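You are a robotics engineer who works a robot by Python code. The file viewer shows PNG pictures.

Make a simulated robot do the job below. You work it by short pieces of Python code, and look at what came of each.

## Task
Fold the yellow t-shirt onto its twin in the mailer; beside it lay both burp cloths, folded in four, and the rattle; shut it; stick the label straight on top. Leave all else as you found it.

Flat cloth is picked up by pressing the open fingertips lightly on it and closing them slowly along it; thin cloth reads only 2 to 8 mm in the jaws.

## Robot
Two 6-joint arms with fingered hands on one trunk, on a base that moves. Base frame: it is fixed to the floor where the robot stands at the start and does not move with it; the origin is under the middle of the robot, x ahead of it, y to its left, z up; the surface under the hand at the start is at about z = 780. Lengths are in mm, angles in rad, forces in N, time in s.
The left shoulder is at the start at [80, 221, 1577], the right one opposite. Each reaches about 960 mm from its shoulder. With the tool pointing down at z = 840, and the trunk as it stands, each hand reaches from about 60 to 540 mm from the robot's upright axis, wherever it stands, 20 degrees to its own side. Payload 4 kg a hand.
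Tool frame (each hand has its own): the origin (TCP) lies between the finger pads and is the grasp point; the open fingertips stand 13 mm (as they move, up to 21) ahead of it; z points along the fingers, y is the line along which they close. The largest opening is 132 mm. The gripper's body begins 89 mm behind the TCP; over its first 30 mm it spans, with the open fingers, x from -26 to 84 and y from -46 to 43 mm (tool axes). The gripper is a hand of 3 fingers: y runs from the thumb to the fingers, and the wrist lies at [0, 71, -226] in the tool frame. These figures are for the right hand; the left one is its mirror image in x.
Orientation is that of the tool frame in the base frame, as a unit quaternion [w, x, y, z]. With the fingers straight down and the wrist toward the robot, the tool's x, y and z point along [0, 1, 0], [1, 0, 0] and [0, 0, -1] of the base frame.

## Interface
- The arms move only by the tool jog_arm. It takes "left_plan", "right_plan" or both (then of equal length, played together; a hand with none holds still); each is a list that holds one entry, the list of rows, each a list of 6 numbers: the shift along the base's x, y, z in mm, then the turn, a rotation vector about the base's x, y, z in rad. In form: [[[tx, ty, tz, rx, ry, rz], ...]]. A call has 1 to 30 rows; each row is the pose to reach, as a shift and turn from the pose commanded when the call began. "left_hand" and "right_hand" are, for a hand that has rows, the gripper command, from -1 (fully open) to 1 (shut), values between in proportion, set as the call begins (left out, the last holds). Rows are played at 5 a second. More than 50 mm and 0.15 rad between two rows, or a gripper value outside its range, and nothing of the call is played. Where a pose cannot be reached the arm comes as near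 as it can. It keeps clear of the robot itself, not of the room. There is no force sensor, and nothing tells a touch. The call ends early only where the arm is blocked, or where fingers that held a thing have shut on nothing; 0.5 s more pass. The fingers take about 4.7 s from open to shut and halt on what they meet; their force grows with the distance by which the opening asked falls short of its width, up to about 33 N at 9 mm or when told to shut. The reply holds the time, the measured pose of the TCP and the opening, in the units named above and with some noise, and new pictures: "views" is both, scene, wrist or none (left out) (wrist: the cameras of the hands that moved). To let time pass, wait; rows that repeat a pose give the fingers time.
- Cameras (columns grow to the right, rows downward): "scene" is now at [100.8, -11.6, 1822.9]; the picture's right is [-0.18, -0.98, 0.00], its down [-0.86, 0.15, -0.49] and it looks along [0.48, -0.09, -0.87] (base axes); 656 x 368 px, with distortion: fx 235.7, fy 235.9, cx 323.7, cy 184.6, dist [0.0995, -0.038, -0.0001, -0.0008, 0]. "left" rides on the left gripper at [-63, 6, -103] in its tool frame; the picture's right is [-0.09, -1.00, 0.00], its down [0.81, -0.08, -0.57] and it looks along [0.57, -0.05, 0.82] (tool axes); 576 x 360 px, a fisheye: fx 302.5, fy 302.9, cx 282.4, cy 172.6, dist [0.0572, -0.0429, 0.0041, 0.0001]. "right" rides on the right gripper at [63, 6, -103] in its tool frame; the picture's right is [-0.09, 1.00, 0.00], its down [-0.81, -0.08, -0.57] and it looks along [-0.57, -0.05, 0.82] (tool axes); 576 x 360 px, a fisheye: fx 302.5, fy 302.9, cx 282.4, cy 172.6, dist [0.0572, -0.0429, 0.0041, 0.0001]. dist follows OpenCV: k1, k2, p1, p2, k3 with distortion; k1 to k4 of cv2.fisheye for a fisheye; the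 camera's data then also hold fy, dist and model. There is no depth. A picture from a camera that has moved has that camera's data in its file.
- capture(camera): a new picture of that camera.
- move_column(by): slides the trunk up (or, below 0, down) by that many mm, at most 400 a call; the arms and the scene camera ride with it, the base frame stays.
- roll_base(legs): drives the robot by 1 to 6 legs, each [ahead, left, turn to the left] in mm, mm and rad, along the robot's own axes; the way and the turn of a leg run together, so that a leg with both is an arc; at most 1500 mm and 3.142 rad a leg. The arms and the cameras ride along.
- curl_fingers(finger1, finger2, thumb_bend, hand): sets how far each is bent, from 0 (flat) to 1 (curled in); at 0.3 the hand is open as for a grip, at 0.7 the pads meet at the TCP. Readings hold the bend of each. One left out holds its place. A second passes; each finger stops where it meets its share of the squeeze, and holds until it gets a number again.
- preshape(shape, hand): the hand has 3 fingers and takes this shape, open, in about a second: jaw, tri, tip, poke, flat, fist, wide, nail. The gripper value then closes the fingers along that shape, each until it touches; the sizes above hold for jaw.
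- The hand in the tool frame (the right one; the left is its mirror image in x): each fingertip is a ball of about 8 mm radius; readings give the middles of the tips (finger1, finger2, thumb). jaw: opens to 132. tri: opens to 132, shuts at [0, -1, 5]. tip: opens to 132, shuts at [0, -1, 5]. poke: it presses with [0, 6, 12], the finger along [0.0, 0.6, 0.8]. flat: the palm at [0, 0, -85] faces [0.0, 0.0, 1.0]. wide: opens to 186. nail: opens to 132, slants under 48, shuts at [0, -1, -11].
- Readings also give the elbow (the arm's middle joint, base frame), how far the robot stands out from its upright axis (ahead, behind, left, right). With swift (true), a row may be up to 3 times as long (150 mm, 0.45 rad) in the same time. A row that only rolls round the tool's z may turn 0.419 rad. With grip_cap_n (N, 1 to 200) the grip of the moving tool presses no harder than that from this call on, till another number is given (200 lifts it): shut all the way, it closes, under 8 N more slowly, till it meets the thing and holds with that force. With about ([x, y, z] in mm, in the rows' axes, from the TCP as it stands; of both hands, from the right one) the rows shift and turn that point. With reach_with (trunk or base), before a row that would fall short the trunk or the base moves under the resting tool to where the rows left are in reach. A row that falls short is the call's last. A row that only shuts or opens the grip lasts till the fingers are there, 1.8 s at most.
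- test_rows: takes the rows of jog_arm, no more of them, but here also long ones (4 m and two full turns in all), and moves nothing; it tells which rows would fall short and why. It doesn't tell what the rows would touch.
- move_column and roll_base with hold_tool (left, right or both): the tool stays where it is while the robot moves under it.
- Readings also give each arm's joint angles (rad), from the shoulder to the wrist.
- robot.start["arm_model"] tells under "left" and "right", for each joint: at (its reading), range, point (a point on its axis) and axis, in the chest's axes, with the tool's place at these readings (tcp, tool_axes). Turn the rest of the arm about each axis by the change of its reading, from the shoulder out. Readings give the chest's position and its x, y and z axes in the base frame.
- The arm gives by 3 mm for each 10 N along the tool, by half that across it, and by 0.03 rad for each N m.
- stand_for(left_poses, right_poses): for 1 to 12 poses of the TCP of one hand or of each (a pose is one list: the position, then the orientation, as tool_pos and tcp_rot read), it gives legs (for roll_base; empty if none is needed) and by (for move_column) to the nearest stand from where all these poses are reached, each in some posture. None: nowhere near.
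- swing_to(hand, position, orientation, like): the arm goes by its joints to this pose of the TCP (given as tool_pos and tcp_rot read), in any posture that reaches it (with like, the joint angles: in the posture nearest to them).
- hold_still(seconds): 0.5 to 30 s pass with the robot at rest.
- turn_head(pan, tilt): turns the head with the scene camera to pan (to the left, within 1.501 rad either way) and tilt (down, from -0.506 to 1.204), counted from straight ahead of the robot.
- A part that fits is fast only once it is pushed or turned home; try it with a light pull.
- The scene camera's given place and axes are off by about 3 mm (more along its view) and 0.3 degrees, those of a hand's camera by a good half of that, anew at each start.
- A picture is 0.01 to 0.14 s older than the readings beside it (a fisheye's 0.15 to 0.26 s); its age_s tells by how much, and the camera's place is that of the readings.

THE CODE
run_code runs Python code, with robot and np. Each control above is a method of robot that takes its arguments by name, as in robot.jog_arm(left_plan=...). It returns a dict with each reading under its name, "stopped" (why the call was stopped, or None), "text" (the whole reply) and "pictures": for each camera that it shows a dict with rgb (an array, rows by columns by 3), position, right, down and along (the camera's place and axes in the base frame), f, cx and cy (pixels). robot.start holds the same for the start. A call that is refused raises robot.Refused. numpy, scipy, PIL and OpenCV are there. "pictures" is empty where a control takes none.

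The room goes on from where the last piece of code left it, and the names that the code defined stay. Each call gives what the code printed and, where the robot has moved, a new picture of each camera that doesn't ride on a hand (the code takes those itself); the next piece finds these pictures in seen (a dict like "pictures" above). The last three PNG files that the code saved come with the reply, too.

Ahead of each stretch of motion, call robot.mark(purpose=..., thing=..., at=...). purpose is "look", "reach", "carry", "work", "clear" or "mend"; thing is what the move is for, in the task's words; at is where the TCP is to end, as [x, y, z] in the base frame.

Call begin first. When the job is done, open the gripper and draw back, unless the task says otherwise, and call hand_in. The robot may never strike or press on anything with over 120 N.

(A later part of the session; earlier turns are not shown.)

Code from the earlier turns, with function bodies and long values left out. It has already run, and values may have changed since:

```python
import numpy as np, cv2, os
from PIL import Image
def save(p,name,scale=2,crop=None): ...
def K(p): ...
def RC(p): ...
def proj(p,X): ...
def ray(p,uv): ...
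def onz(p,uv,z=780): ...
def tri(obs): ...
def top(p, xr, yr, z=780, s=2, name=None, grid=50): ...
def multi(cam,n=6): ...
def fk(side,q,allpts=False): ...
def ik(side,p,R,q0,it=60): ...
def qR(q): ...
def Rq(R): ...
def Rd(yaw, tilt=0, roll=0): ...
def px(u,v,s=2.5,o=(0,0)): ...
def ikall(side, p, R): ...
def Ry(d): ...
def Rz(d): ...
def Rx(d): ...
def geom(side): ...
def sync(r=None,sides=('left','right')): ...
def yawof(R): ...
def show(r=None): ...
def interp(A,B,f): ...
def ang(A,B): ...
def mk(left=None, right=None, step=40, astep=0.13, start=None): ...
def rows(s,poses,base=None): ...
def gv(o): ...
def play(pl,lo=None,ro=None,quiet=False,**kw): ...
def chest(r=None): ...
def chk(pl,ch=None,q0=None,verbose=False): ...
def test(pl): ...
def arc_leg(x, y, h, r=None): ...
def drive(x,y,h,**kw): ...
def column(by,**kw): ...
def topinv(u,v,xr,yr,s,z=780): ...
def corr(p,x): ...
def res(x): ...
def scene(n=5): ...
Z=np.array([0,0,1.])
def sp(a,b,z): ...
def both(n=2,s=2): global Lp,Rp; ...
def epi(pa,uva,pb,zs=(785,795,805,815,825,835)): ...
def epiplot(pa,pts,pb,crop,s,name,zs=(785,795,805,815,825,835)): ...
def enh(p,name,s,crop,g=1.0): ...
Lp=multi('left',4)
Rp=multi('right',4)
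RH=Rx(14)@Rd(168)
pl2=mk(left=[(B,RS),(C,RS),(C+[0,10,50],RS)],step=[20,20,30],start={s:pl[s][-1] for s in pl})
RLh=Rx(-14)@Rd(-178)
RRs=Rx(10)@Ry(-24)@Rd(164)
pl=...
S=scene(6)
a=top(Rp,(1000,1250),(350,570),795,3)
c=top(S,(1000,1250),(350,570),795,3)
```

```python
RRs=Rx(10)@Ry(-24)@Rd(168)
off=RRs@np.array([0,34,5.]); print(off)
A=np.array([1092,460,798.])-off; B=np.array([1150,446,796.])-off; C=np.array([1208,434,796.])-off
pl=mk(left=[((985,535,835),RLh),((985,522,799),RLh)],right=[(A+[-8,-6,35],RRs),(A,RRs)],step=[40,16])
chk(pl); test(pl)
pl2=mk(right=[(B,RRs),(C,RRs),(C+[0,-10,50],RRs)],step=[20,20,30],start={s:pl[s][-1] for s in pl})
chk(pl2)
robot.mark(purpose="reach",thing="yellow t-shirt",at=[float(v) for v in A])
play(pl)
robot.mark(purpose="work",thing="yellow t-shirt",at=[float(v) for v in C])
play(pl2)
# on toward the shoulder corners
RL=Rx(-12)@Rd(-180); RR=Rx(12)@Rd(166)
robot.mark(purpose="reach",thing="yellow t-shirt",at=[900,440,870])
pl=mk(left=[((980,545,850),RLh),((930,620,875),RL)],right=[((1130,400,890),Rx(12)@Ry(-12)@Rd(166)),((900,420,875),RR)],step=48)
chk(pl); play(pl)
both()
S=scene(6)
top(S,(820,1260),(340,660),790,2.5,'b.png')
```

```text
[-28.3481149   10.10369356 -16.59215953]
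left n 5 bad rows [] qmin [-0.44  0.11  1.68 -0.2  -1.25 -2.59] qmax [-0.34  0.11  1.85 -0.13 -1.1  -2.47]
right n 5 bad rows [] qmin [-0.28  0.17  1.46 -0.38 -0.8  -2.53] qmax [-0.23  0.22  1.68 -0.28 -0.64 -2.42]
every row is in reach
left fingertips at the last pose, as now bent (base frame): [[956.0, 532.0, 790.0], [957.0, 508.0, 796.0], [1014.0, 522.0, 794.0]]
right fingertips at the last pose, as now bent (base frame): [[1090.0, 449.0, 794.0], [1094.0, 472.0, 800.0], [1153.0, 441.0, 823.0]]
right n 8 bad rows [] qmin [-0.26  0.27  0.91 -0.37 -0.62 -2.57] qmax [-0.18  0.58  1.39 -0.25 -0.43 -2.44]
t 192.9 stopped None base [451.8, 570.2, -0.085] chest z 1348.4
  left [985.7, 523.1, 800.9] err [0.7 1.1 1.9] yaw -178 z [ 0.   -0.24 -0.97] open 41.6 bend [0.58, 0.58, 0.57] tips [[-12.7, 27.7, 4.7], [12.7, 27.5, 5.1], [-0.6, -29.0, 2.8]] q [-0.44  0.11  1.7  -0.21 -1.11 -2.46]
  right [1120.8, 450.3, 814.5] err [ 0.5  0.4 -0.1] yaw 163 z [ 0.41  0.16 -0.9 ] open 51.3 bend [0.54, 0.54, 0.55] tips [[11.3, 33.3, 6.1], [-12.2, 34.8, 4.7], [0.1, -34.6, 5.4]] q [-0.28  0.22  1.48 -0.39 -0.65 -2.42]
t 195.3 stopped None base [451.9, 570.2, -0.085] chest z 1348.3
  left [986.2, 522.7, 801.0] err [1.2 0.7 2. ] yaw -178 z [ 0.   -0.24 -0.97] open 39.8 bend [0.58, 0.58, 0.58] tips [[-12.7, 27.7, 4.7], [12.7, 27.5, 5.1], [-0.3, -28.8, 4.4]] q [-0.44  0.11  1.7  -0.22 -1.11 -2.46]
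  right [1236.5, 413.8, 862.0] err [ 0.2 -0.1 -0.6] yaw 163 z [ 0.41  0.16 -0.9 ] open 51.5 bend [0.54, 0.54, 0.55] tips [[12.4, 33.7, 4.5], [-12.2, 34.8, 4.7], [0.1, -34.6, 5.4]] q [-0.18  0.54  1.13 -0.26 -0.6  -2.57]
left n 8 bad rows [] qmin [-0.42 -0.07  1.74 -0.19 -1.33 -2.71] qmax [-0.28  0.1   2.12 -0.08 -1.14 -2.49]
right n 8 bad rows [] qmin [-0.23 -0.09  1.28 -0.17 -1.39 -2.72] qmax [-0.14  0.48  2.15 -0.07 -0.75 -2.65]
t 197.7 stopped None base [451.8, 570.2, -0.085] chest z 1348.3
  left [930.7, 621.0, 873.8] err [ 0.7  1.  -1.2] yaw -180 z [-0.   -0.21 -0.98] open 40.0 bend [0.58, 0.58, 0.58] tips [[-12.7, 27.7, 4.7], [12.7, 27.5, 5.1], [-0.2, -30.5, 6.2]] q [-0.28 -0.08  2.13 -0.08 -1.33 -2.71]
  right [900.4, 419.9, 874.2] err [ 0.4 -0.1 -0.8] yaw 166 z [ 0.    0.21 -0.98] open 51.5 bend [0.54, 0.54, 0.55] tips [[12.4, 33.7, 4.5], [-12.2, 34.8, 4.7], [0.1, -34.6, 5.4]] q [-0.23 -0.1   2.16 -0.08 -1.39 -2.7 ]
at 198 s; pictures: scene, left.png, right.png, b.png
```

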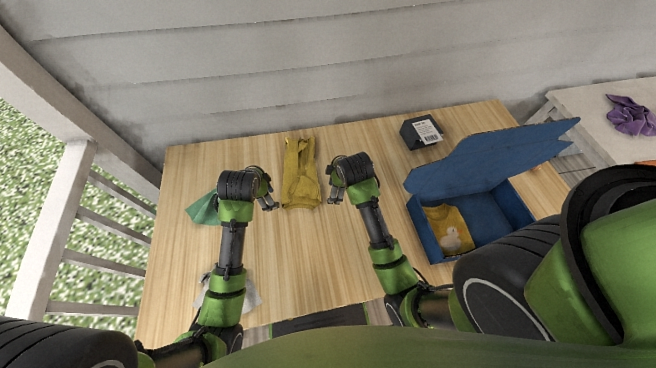

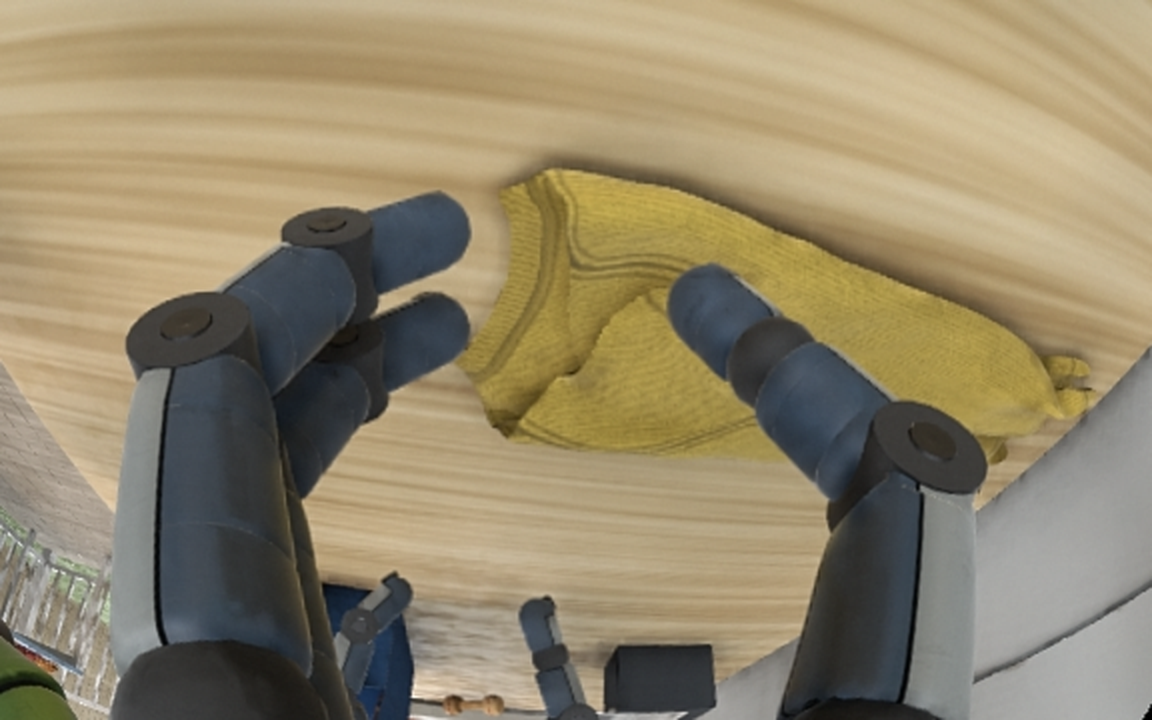

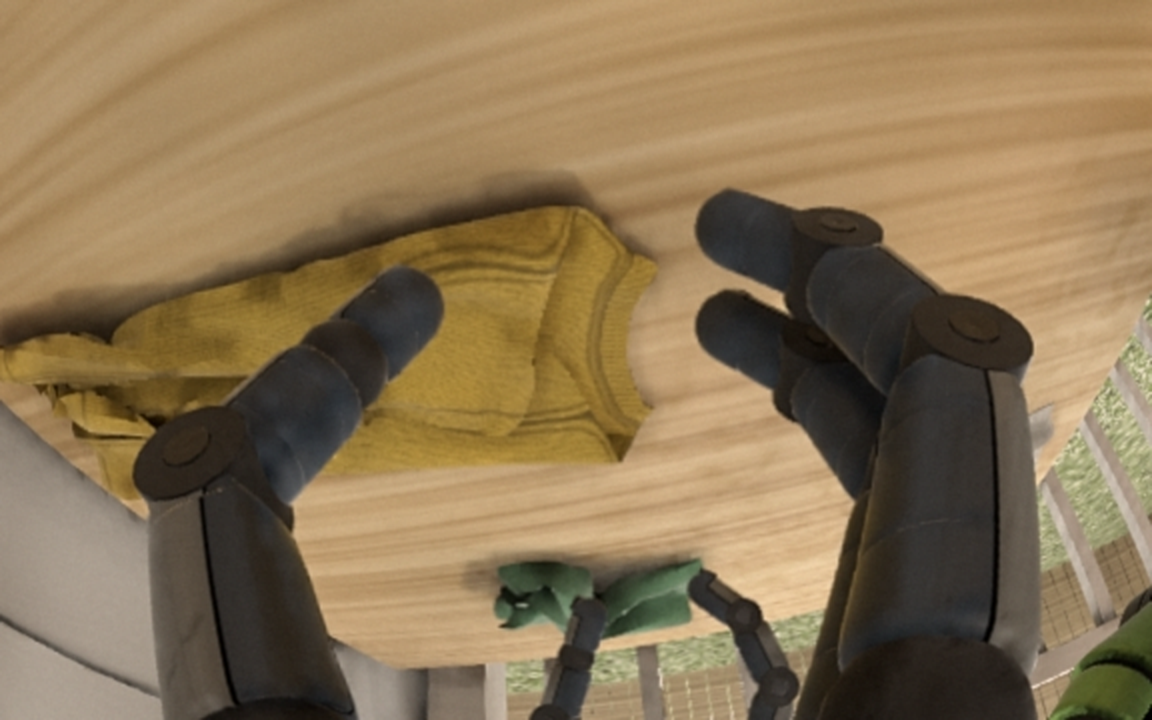

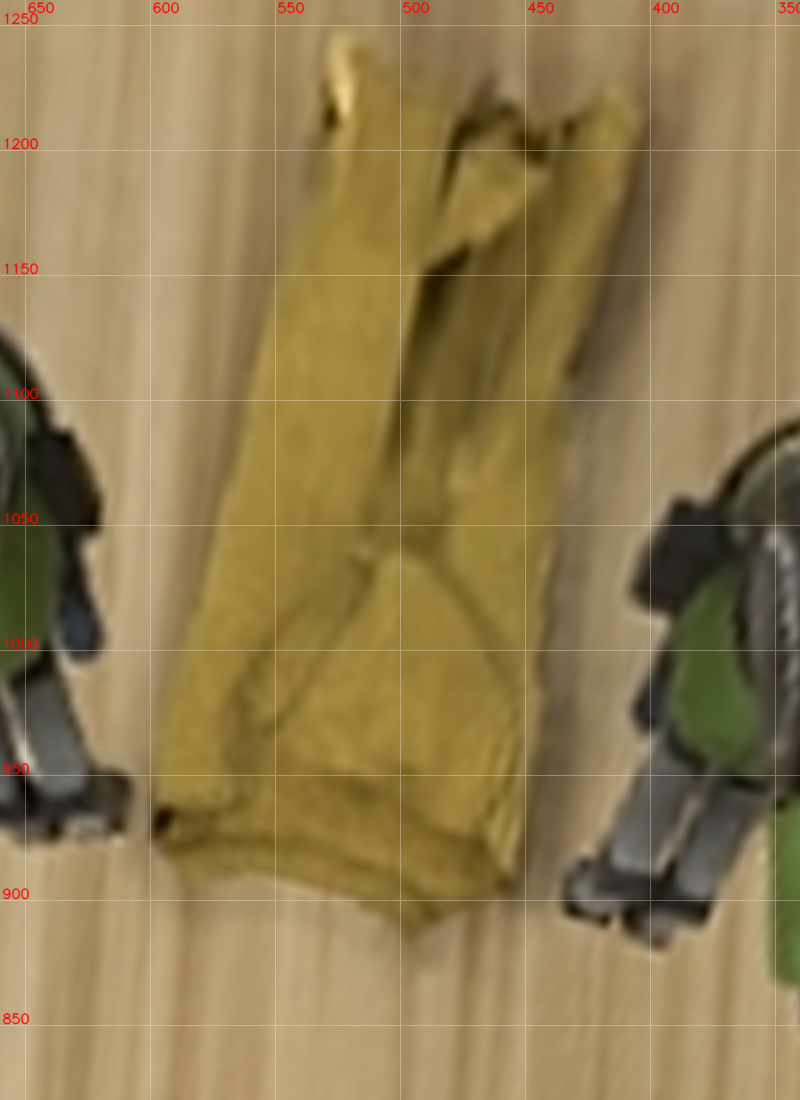

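```python
P=lambda u,v:px(u,v,2)
for n,l,r in [('Lsh',(548,170),(620,461)),('Lcol',(503,190),(653,408)),('Rsh',(510,436),(578,207)),('Rcol',(465,365),(655,263))]:
    print(n,tri([(Lp,P(*l)),(Rp,P(*r))]))
a=top(Lp,(860,1060),(420,640),788,2.5); b=top(Rp,(860,1060),(420,640),788,2.5); c=top(S,(860,1060),(420,640),788,2.5)
Image.fromarray(np.hstack([a,b,c])).save('b.png')
enh(S,'a.png',10,(405,190,495,265),0.6)
```

```text
Lsh (array([927. , 604.8, 792.5]), array([1.6, 1.6]))
Lcol (array([907.4, 586.9, 777.7]), array([2.8, 2.8]))
Rsh (array([909.9, 452.8, 788.4]), array([7.7, 7.7]))
Rcol (array([889.1, 493.2, 779.7]), array([6., 6.]))
at 198 s; pictures: b.png, a.png
```

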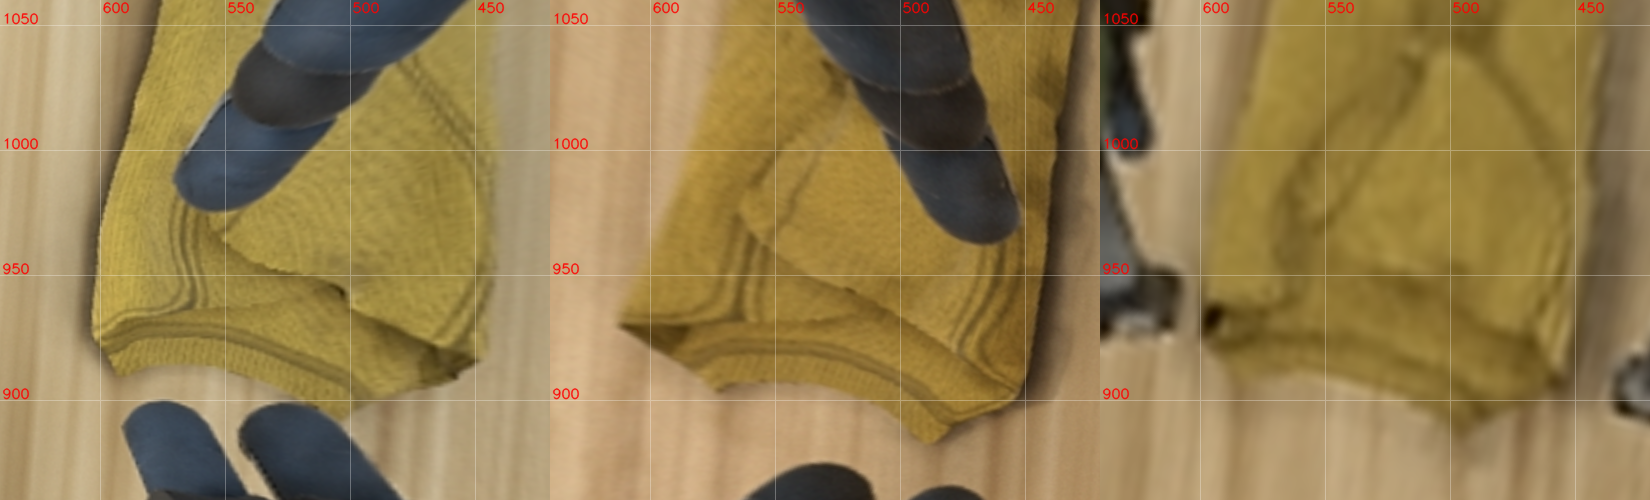

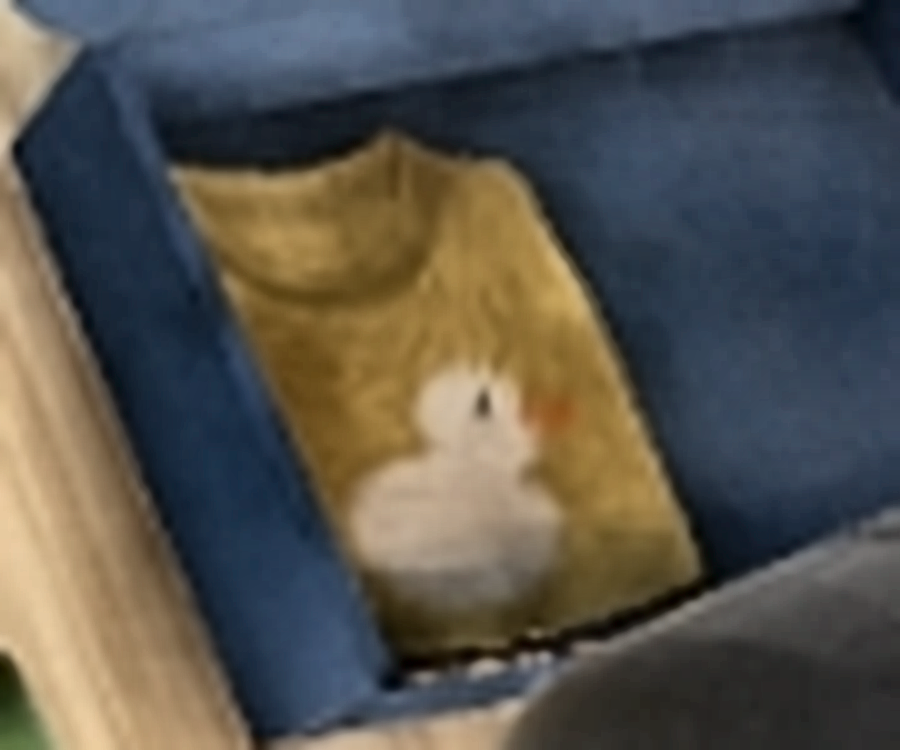

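```python
RL=Rx(-6)@Rd(-186); RR=Rx(6)@Rd(169)
gL=np.array([929,584,793.5]); gR=np.array([907,468,793.5])
robot.mark(purpose="reach",thing="yellow t-shirt",at=[float(v) for v in gL])
pl=mk(left=[(gL+[0,4,28],RL),(gL,RL)],right=[(gR+[0,-4,28],RR),(gR,RR)],step=[35,12])
chk(pl); test(pl)
play(pl,lo=46,ro=48)
both()
```

```text
left n 5 bad rows [] qmin [-0.42 -0.07  1.88 -0.2  -1.27 -2.71] qmax [-0.34 -0.06  2.04 -0.13 -1.12 -2.68]
right n 5 bad rows [] qmin [-0.42 -0.09  1.9  -0.27 -1.32 -2.65] qmax [-0.32 -0.08  2.07 -0.17 -1.19 -2.56]
every row is in reach
left fingertips at the last pose, as now bent (base frame): [[902.0, 599.0, 786.0], [900.0, 575.0, 788.0], [959.0, 581.0, 788.0]]
right fingertips at the last pose, as now bent (base frame): [[872.0, 464.0, 787.0], [876.0, 487.0, 790.0], [942.0, 462.0, 788.0]]
t 199.2 stopped None base [451.8, 570.2, -0.085] chest z 1348.7
  left [929.5, 584.9, 795.9] err [0.5 0.9 2.4] yaw 174 z [ 0.01 -0.1  -0.99] open 46.2 bend [0.56, 0.56, 0.56] tips [[-11.4, 31.5, 4.7], [12.1, 31.0, 4.2], [-0.3, -31.4, 4.4]] q [-0.42 -0.07  1.89 -0.21 -1.13 -2.68]
  right [908.0, 467.8, 796.6] err [ 1.  -0.2  3.1] yaw 169 z [ 0.01  0.1  -0.99] open 48.8 bend [0.56, 0.55, 0.55] tips [[12.1, 31.9, 5.3], [-12.7, 31.5, 5.1], [0.4, -32.8, 3.3]] q [-0.42 -0.09  1.92 -0.28 -1.19 -2.56]
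at 199 s; pictures: scene, left.png, right.png
```

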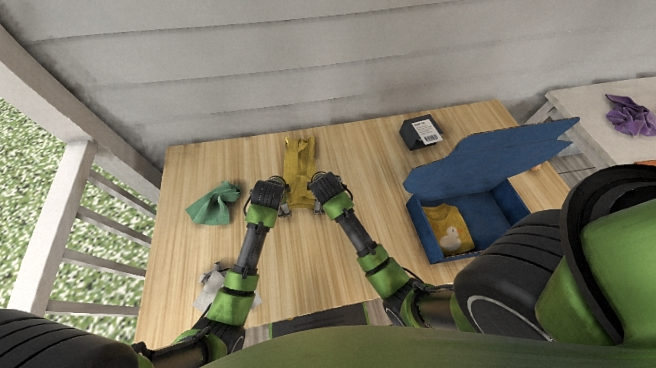

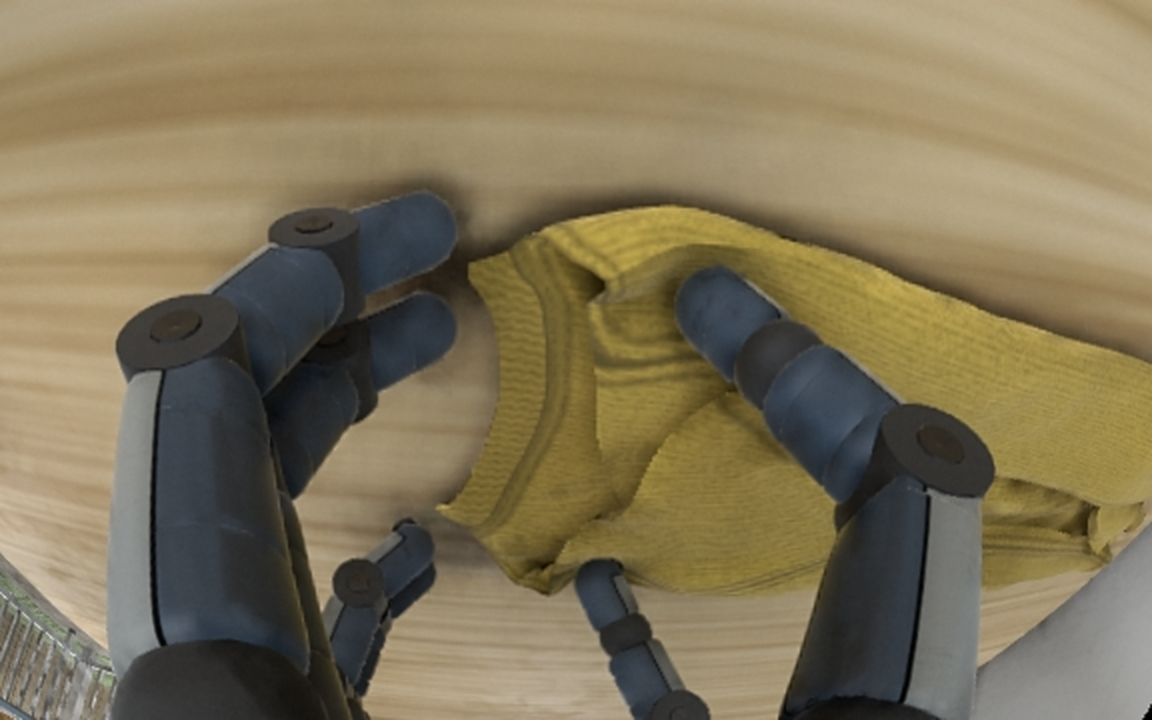

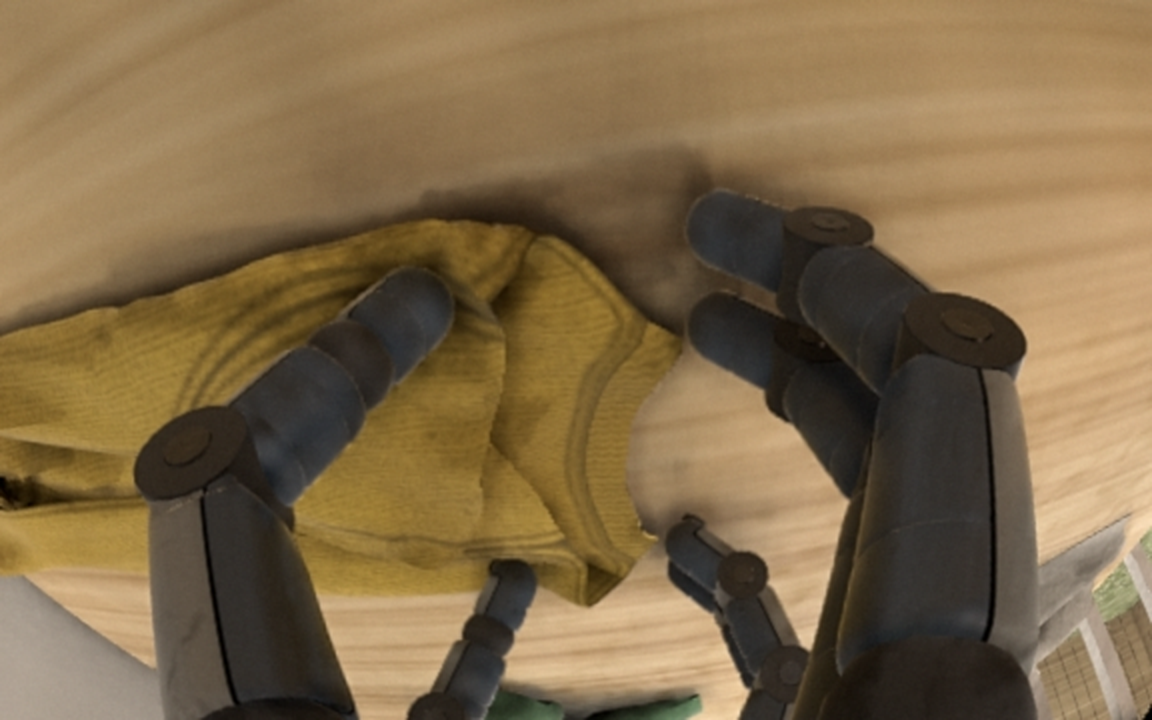

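```python
robot.mark(purpose="work",thing="yellow t-shirt",at=[1215,520,812])
gL2=gL+[2,0,0]; gR2=gR+[3,0,0]
play({'left':[(gL2,RL)]*9,'right':[(gR2,RR)]*9},lo=0,ro=0)
u=np.array([np.cos(np.radians(-11.5)),np.sin(np.radians(-11.5)),0]); v=np.array([-u[1],u[0],0])
pl=mk(left=[(gL2+u*6+Z*22,RL),(gL2+u*22+Z*48,RL)],right=[(gR2+u*6+Z*22,RR),(gR2+u*22+Z*48,RR)],step=16)
play(pl)
both()
S=scene(4); enh(S,'a.png',7,(255,120,355,230),0.5)
```

```text
t 201.7 stopped None base [451.8, 570.2, -0.085] chest z 1348.3
  left [931.7, 583.9, 796.1] err [ 0.7 -0.1  2.6] yaw 174 z [ 0.   -0.1  -0.99] open 7.3 bend [0.7, 0.72, 0.64] tips [[-12.3, 8.1, 4.7], [11.8, 2.7, 4.3], [-0.5, -17.5, 3.3]] q [-0.42 -0.07  1.89 -0.2  -1.13 -2.68]
  right [911.4, 468.3, 796.1] err [1.4 0.3 2.6] yaw 169 z [ 0.01  0.1  -0.99] open 8.8 bend [0.74, 0.74, 0.62] tips [[12.2, -0.6, 3.0], [-11.4, -0.9, 3.6], [0.1, -19.3, 1.7]] q [-0.42 -0.09  1.91 -0.27 -1.18 -2.56]
t 203.2 stopped None base [451.9, 570.2, -0.085] chest z 1348.3
  left [952.9, 580.4, 841.2] err [ 0.3  0.8 -0.3] yaw 174 z [-0.   -0.1  -0.99] open 2.4 bend [0.73, 0.73, 0.65] tips [[-11.0, 0.3, 4.0], [11.3, -1.3, 5.4], [0.8, -14.1, 2.7]] q [-0.4   0.01  1.94 -0.18 -1.26 -2.73]
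  right [932.1, 463.8, 841.3] err [ 0.5  0.2 -0.2] yaw 169 z [-0.    0.1  -0.99] open 7.9 bend [0.75, 0.75, 0.63] tips [[12.1, -2.0, 1.7], [-12.2, -3.0, 2.9], [0.4, -16.6, 0.7]] q [-0.39 -0.01  1.97 -0.24 -1.32 -2.63]
at 203 s; pictures: scene, left.png, right.png, a.png
```

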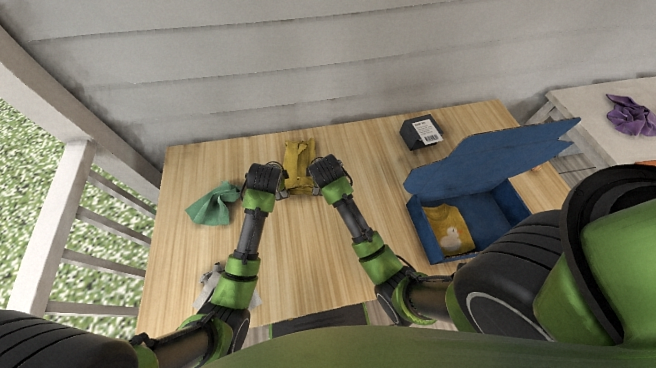

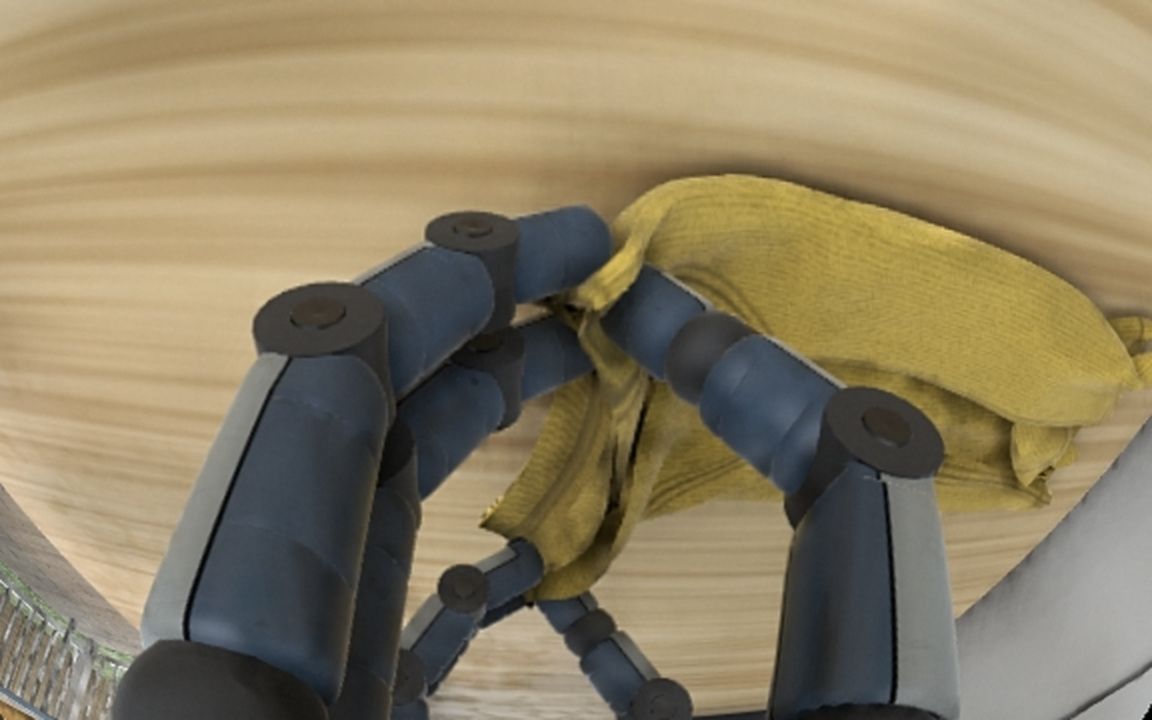

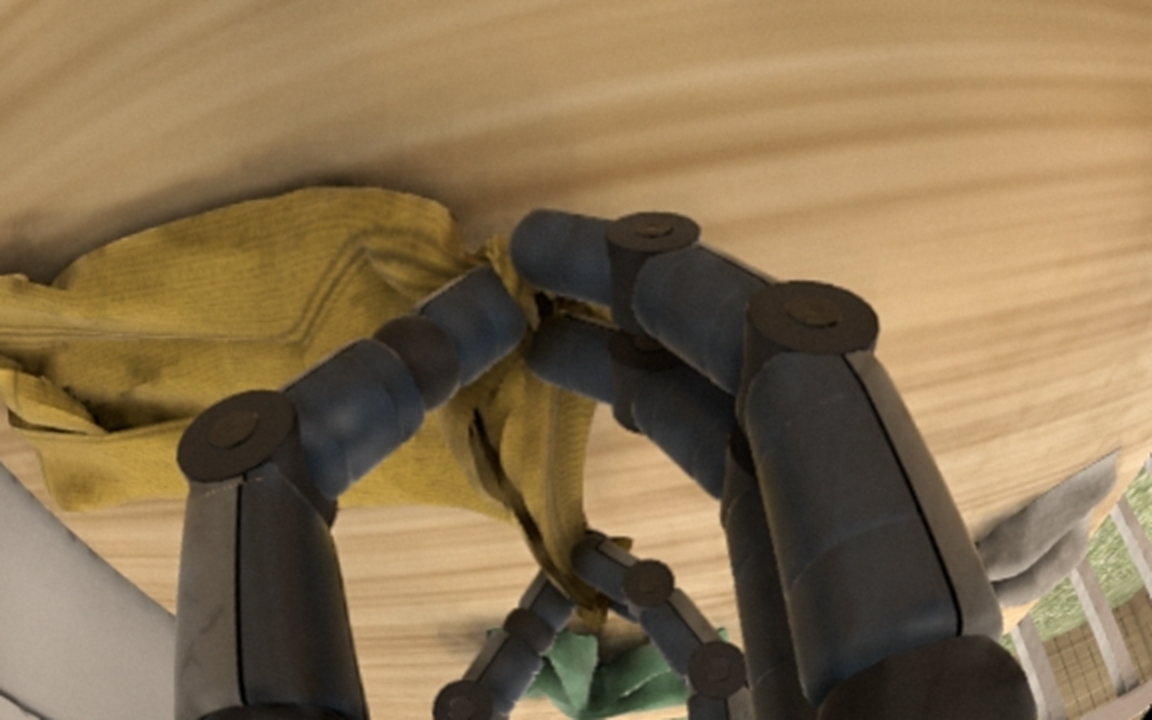

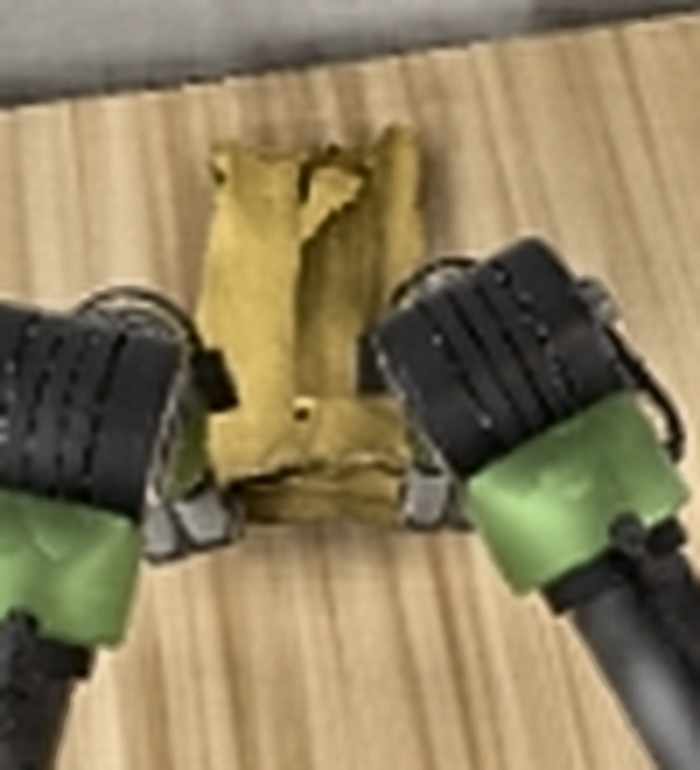

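```python
top(S,(880,1280),(340,660),790,2,'a.png')
arc=[(60,85),(110,112),(160,118),(205,100),(240,72),(258,52)]
pl=mk(left=[(gL2+u*s+Z*h,RL) for s,h in arc],right=[(gR2+u*s+Z*h,RR) for s,h in arc],step=30)
chk(pl)
play(pl)
both()
S=scene(4); top(S,(880,1280),(340,660),800,2,'b.png')
```

```text
left n 11 bad rows [] qmin [-0.38  0.08  0.98 -0.16 -1.36 -2.81] qmax [-0.29  0.67  1.91 -0.12 -0.95 -2.75]
right n 11 bad rows [] qmin [-0.36  0.06  1.11 -0.22 -1.42 -2.78] qmax [-0.19  0.6   1.95 -0.12 -1.04 -2.66]
t 206.2 stopped None base [451.8, 570.2, -0.085] chest z 1348.3
  left [1183.9, 533.3, 844.4] err [ 0.1  0.7 -1.1] yaw 174 z [-0.   -0.1  -0.99] open 3.1 bend [0.73, 0.74, 0.65] tips [[-11.0, 0.3, 4.0], [12.0, -2.5, 4.9], [0.8, -14.1, 2.7]] q [-0.29  0.65  1.02 -0.12 -0.97 -2.8 ]
  right [1162.9, 416.6, 844.6] err [ 0.1  0.  -0.9] yaw 169 z [-0.    0.1  -0.99] open 7.9 bend [0.75, 0.75, 0.63] tips [[12.1, -2.0, 1.7], [-12.2, -3.0, 2.9], [0.2, -14.8, 1.3]] q [-0.19  0.58  1.15 -0.13 -1.05 -2.78]
at 206 s; pictures: scene, left.png, right.png, b.png
```

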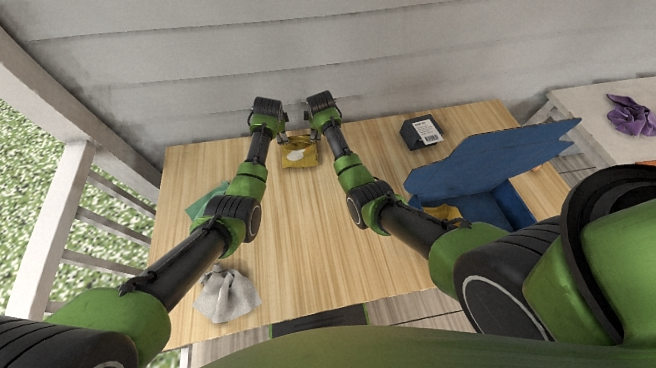

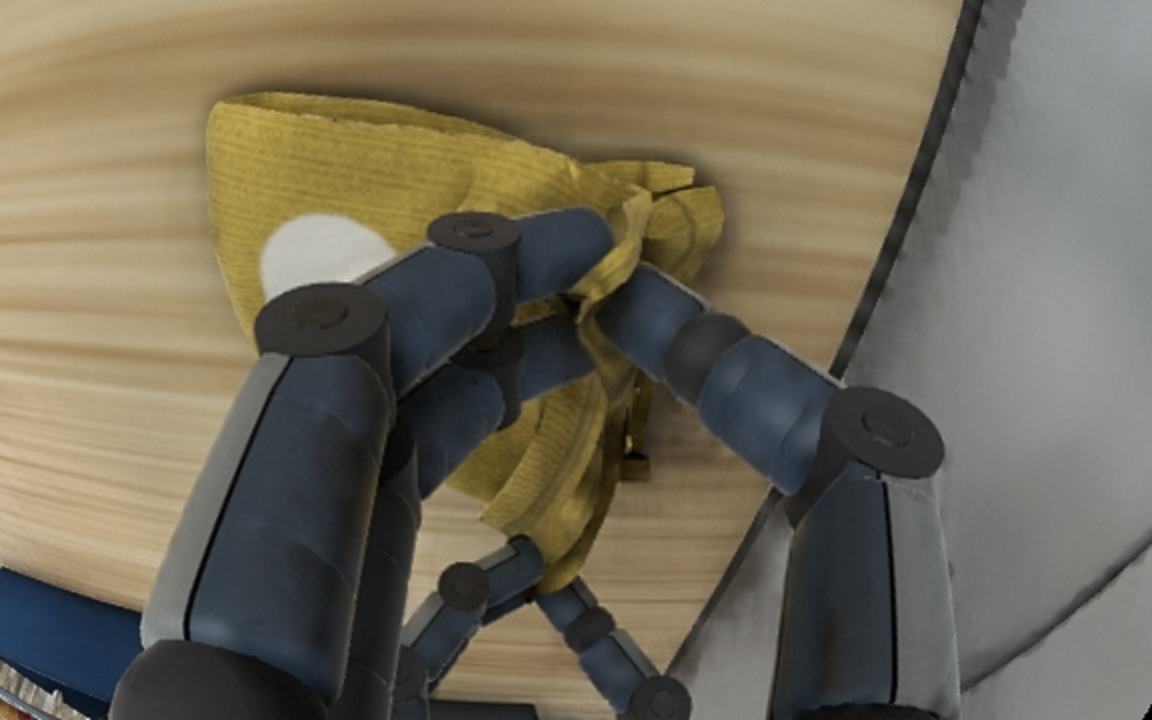

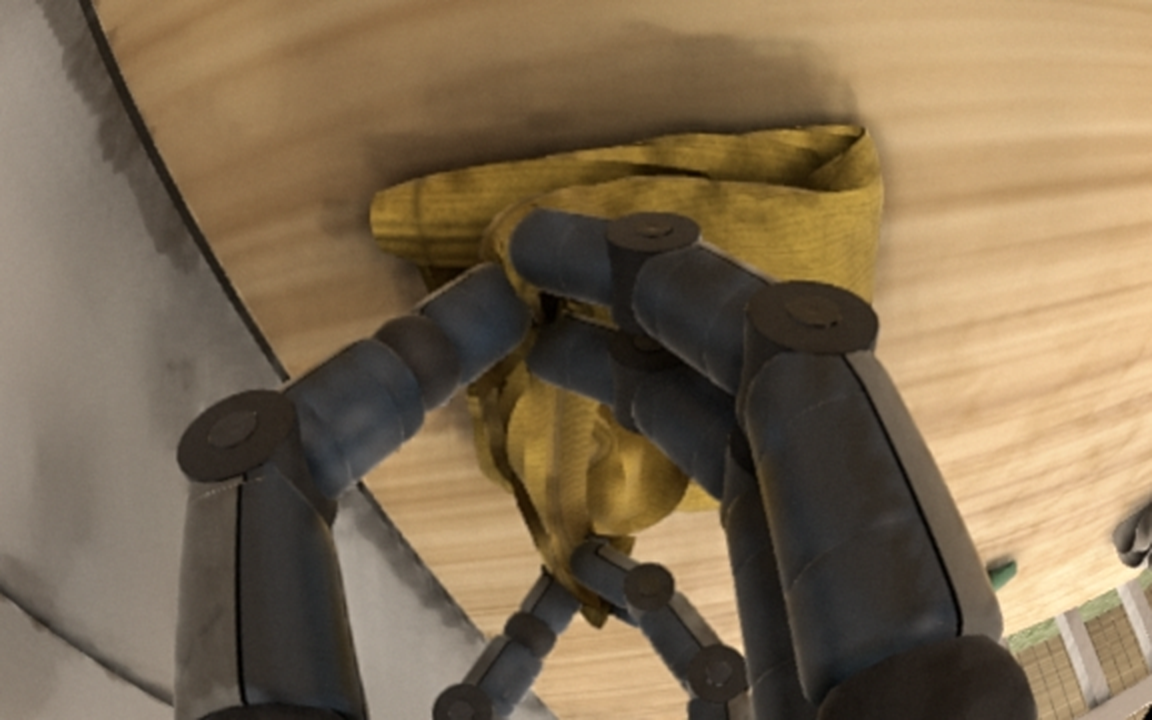

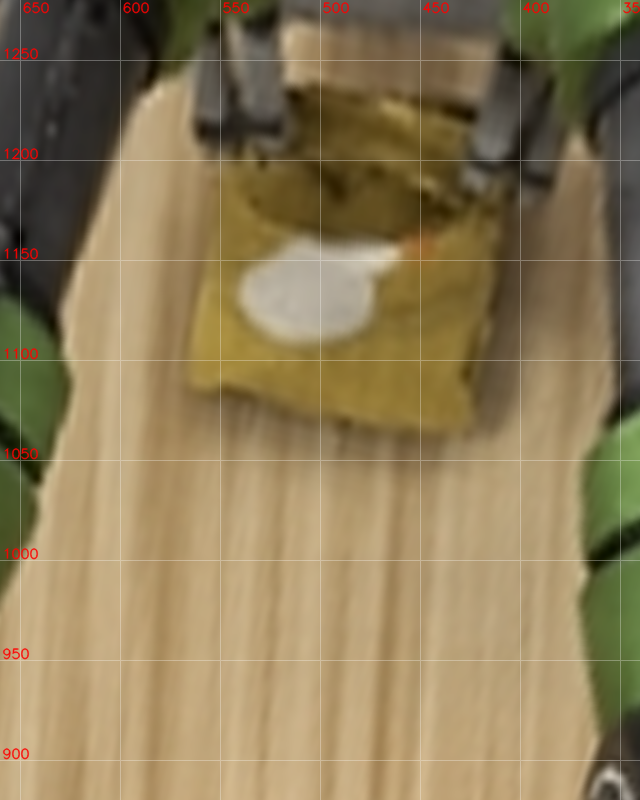

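```python
a=top(Lp,(1040,1270),(380,600),788,2.5); b=top(Rp,(1040,1270),(380,600),788,2.5); c=top(S,(1040,1270),(380,600),788,2.5)
Image.fromarray(np.hstack([a,b,c])).save('b.png')
print(onz(Lp,[P(215,105),P(693,170),P(720,200)],788), onz(Rp,[P(868,128),P(372,205),P(430,285)],788))
```

```text
[[1087.8  564.8  788. ]
 [1218.7  538.9  788. ]
 [1227.4  530.   788. ]] [[1075.   420.5  788. ]
 [1215.8  405.1  788. ]
 [1211.   436.   788. ]]
at 206 s; pictures: b.png
```

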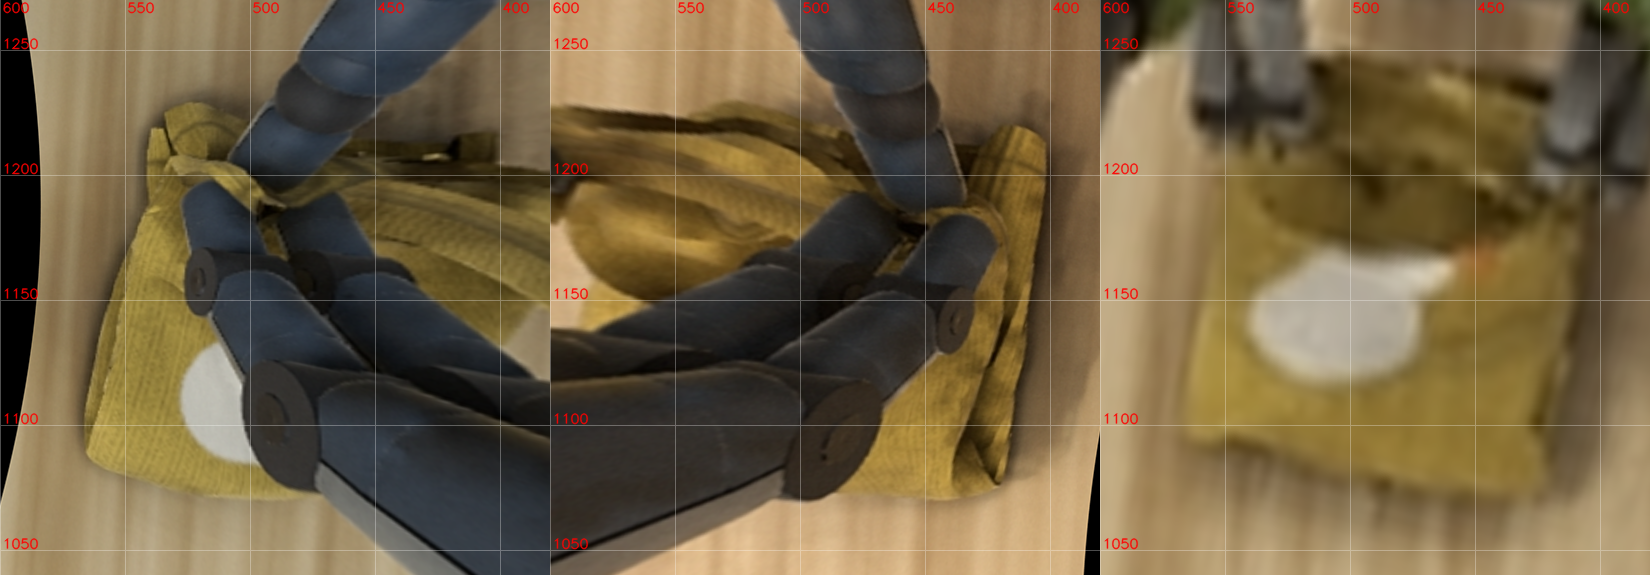

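```python
RLf=Rx(-6)@Ry(-8)@Rd(-186); RRf=Rx(6)@Ry(-8)@Rd(169)
pl=mk(left=[(gL2+u*284+Z*24,RLf)],right=[(gR2+u*286+Z*24,RRf)],step=14)
pl2=mk(left=[(gL2+u*292+Z*22,RLf),(gL2+u*326+Z*21,RLf),(gL2+u*330+Z*55,RLf)],right=[(gR2+u*294+Z*22,RRf),(gR2+u*330+Z*21,RRf),(gR2+u*334+Z*55,RRf)],step=[3,8,20],start={s:pl[s][-1] for s in pl})
chk(pl); chk(pl2)
play(pl)
robot.mark(purpose="clear",thing="yellow t-shirt",at=[1254,518,848])
play(pl2,lo=30,ro=30)
RL=Rx(-6)@Rd(-186); RR=Rx(6)@Rd(169)
robot.mark(purpose="reach",thing="yellow t-shirt",at=[1085,575,870])
pl3=mk(left=[((1200,550,880),RLf),((1090,585,875),RL)],right=[((1180,390,880),RRf),((1068,400,875),RR)],step=45)
chk(pl3); play(pl3,lo=46,ro=46)
both()
S=scene(6); top(S,(1020,1300),(360,620),795,3,'b.png')
```

```text
left n 3 bad rows [] qmin [-0.3   0.66  0.87 -0.24 -0.87 -2.78] qmax [-0.29  0.67  0.96 -0.15 -0.71 -2.71]
right n 3 bad rows [] qmin [-0.19  0.58  1.02 -0.17 -0.96 -2.77] qmax [-0.19  0.59  1.09 -0.14 -0.8  -2.73]
left n 10 bad rows [] qmin [-0.3   0.68  0.3  -0.34 -0.7  -2.7 ] qmax [-0.29  0.96  0.85 -0.24 -0.44 -2.58]
right n 10 bad rows [] qmin [-0.18  0.59  0.68 -0.18 -0.79 -2.75] qmax [-0.16  0.77  1.01 -0.16 -0.64 -2.72]
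t 207.6 stopped None base [451.8, 570.2, -0.085] chest z 1348.3
  left [1209.8, 527.4, 816.3] err [ 0.5  0.  -1.2] yaw 175 z [ 0.14 -0.11 -0.98] open 2.9 bend [0.73, 0.74, 0.65] tips [[-11.0, 0.3, 4.0], [12.0, -2.5, 4.9], [0.8, -14.1, 2.7]] q [-0.3   0.65  0.9  -0.24 -0.72 -2.7 ]
  right [1190.8, 411.1, 816.5] err [ 0.5  0.1 -1. ] yaw 168 z [ 0.14  0.11 -0.99] open 7.9 bend [0.75, 0.75, 0.63] tips [[12.1, -2.0, 1.7], [-12.2, -3.0, 2.9], [0.2, -14.8, 1.3]] q [-0.19  0.57  1.05 -0.18 -0.81 -2.72]
t 211.1 stopped None base [451.8, 570.2, -0.085] chest z 1348.3
  left [1254.0, 519.1, 846.6] err [-0.4  0.9 -1.9] yaw 175 z [ 0.14 -0.11 -0.98] open 29.7 bend [0.61, 0.61, 0.61] tips [[-13.0, 23.2, 5.3], [11.4, 23.0, 4.7], [0.4, -24.3, 3.7]] q [-0.29  0.84  0.65 -0.24 -0.65 -2.7 ]
  right [1236.8, 401.9, 847.7] err [-0.5  0.5 -0.8] yaw 168 z [ 0.14  0.11 -0.99] open 29.3 bend [0.61, 0.61, 0.62] tips [[11.8, 23.2, 4.5], [-12.7, 23.0, 4.8], [0.6, -23.9, 3.5]] q [-0.17  0.74  0.85 -0.16 -0.78 -2.75]
left n 5 bad rows [] qmin [-0.28  0.36  0.94 -0.19 -1.23 -2.86] qmax [-0.26  0.71  1.59 -0.08 -0.81 -2.77]
right n 5 bad rows [] qmin [-0.18  0.33  1.07 -0.13 -1.28 -2.83] qmax [-0.15  0.64  1.63 -0.1  -0.89 -2.79]
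t 213.3 stopped None base [451.8, 570.2, -0.085] chest z 1348.3
  left [1089.8, 585.3, 874.4] err [-0.2  0.3 -0.6] yaw 174 z [ 0.   -0.1  -0.99] open 45.5 bend [0.56, 0.56, 0.56] tips [[-12.9, 31.7, 6.5], [11.7, 31.3, 5.5], [-0.4, -32.2, 3.4]] q [-0.26  0.35  1.6  -0.09 -1.24 -2.86]
  right [1067.5, 400.4, 874.5] err [-0.5  0.4 -0.5] yaw 169 z [-0.    0.11 -0.99] open 44.7 bend [0.56, 0.56, 0.57] tips [[11.8, 31.2, 4.9], [-11.5, 31.1, 5.6], [-0.4, -32.8, 3.7]] q [-0.18  0.32  1.64 -0.1  -1.29 -2.83]
at 213 s; pictures: scene, left.png, right.png, b.png
```

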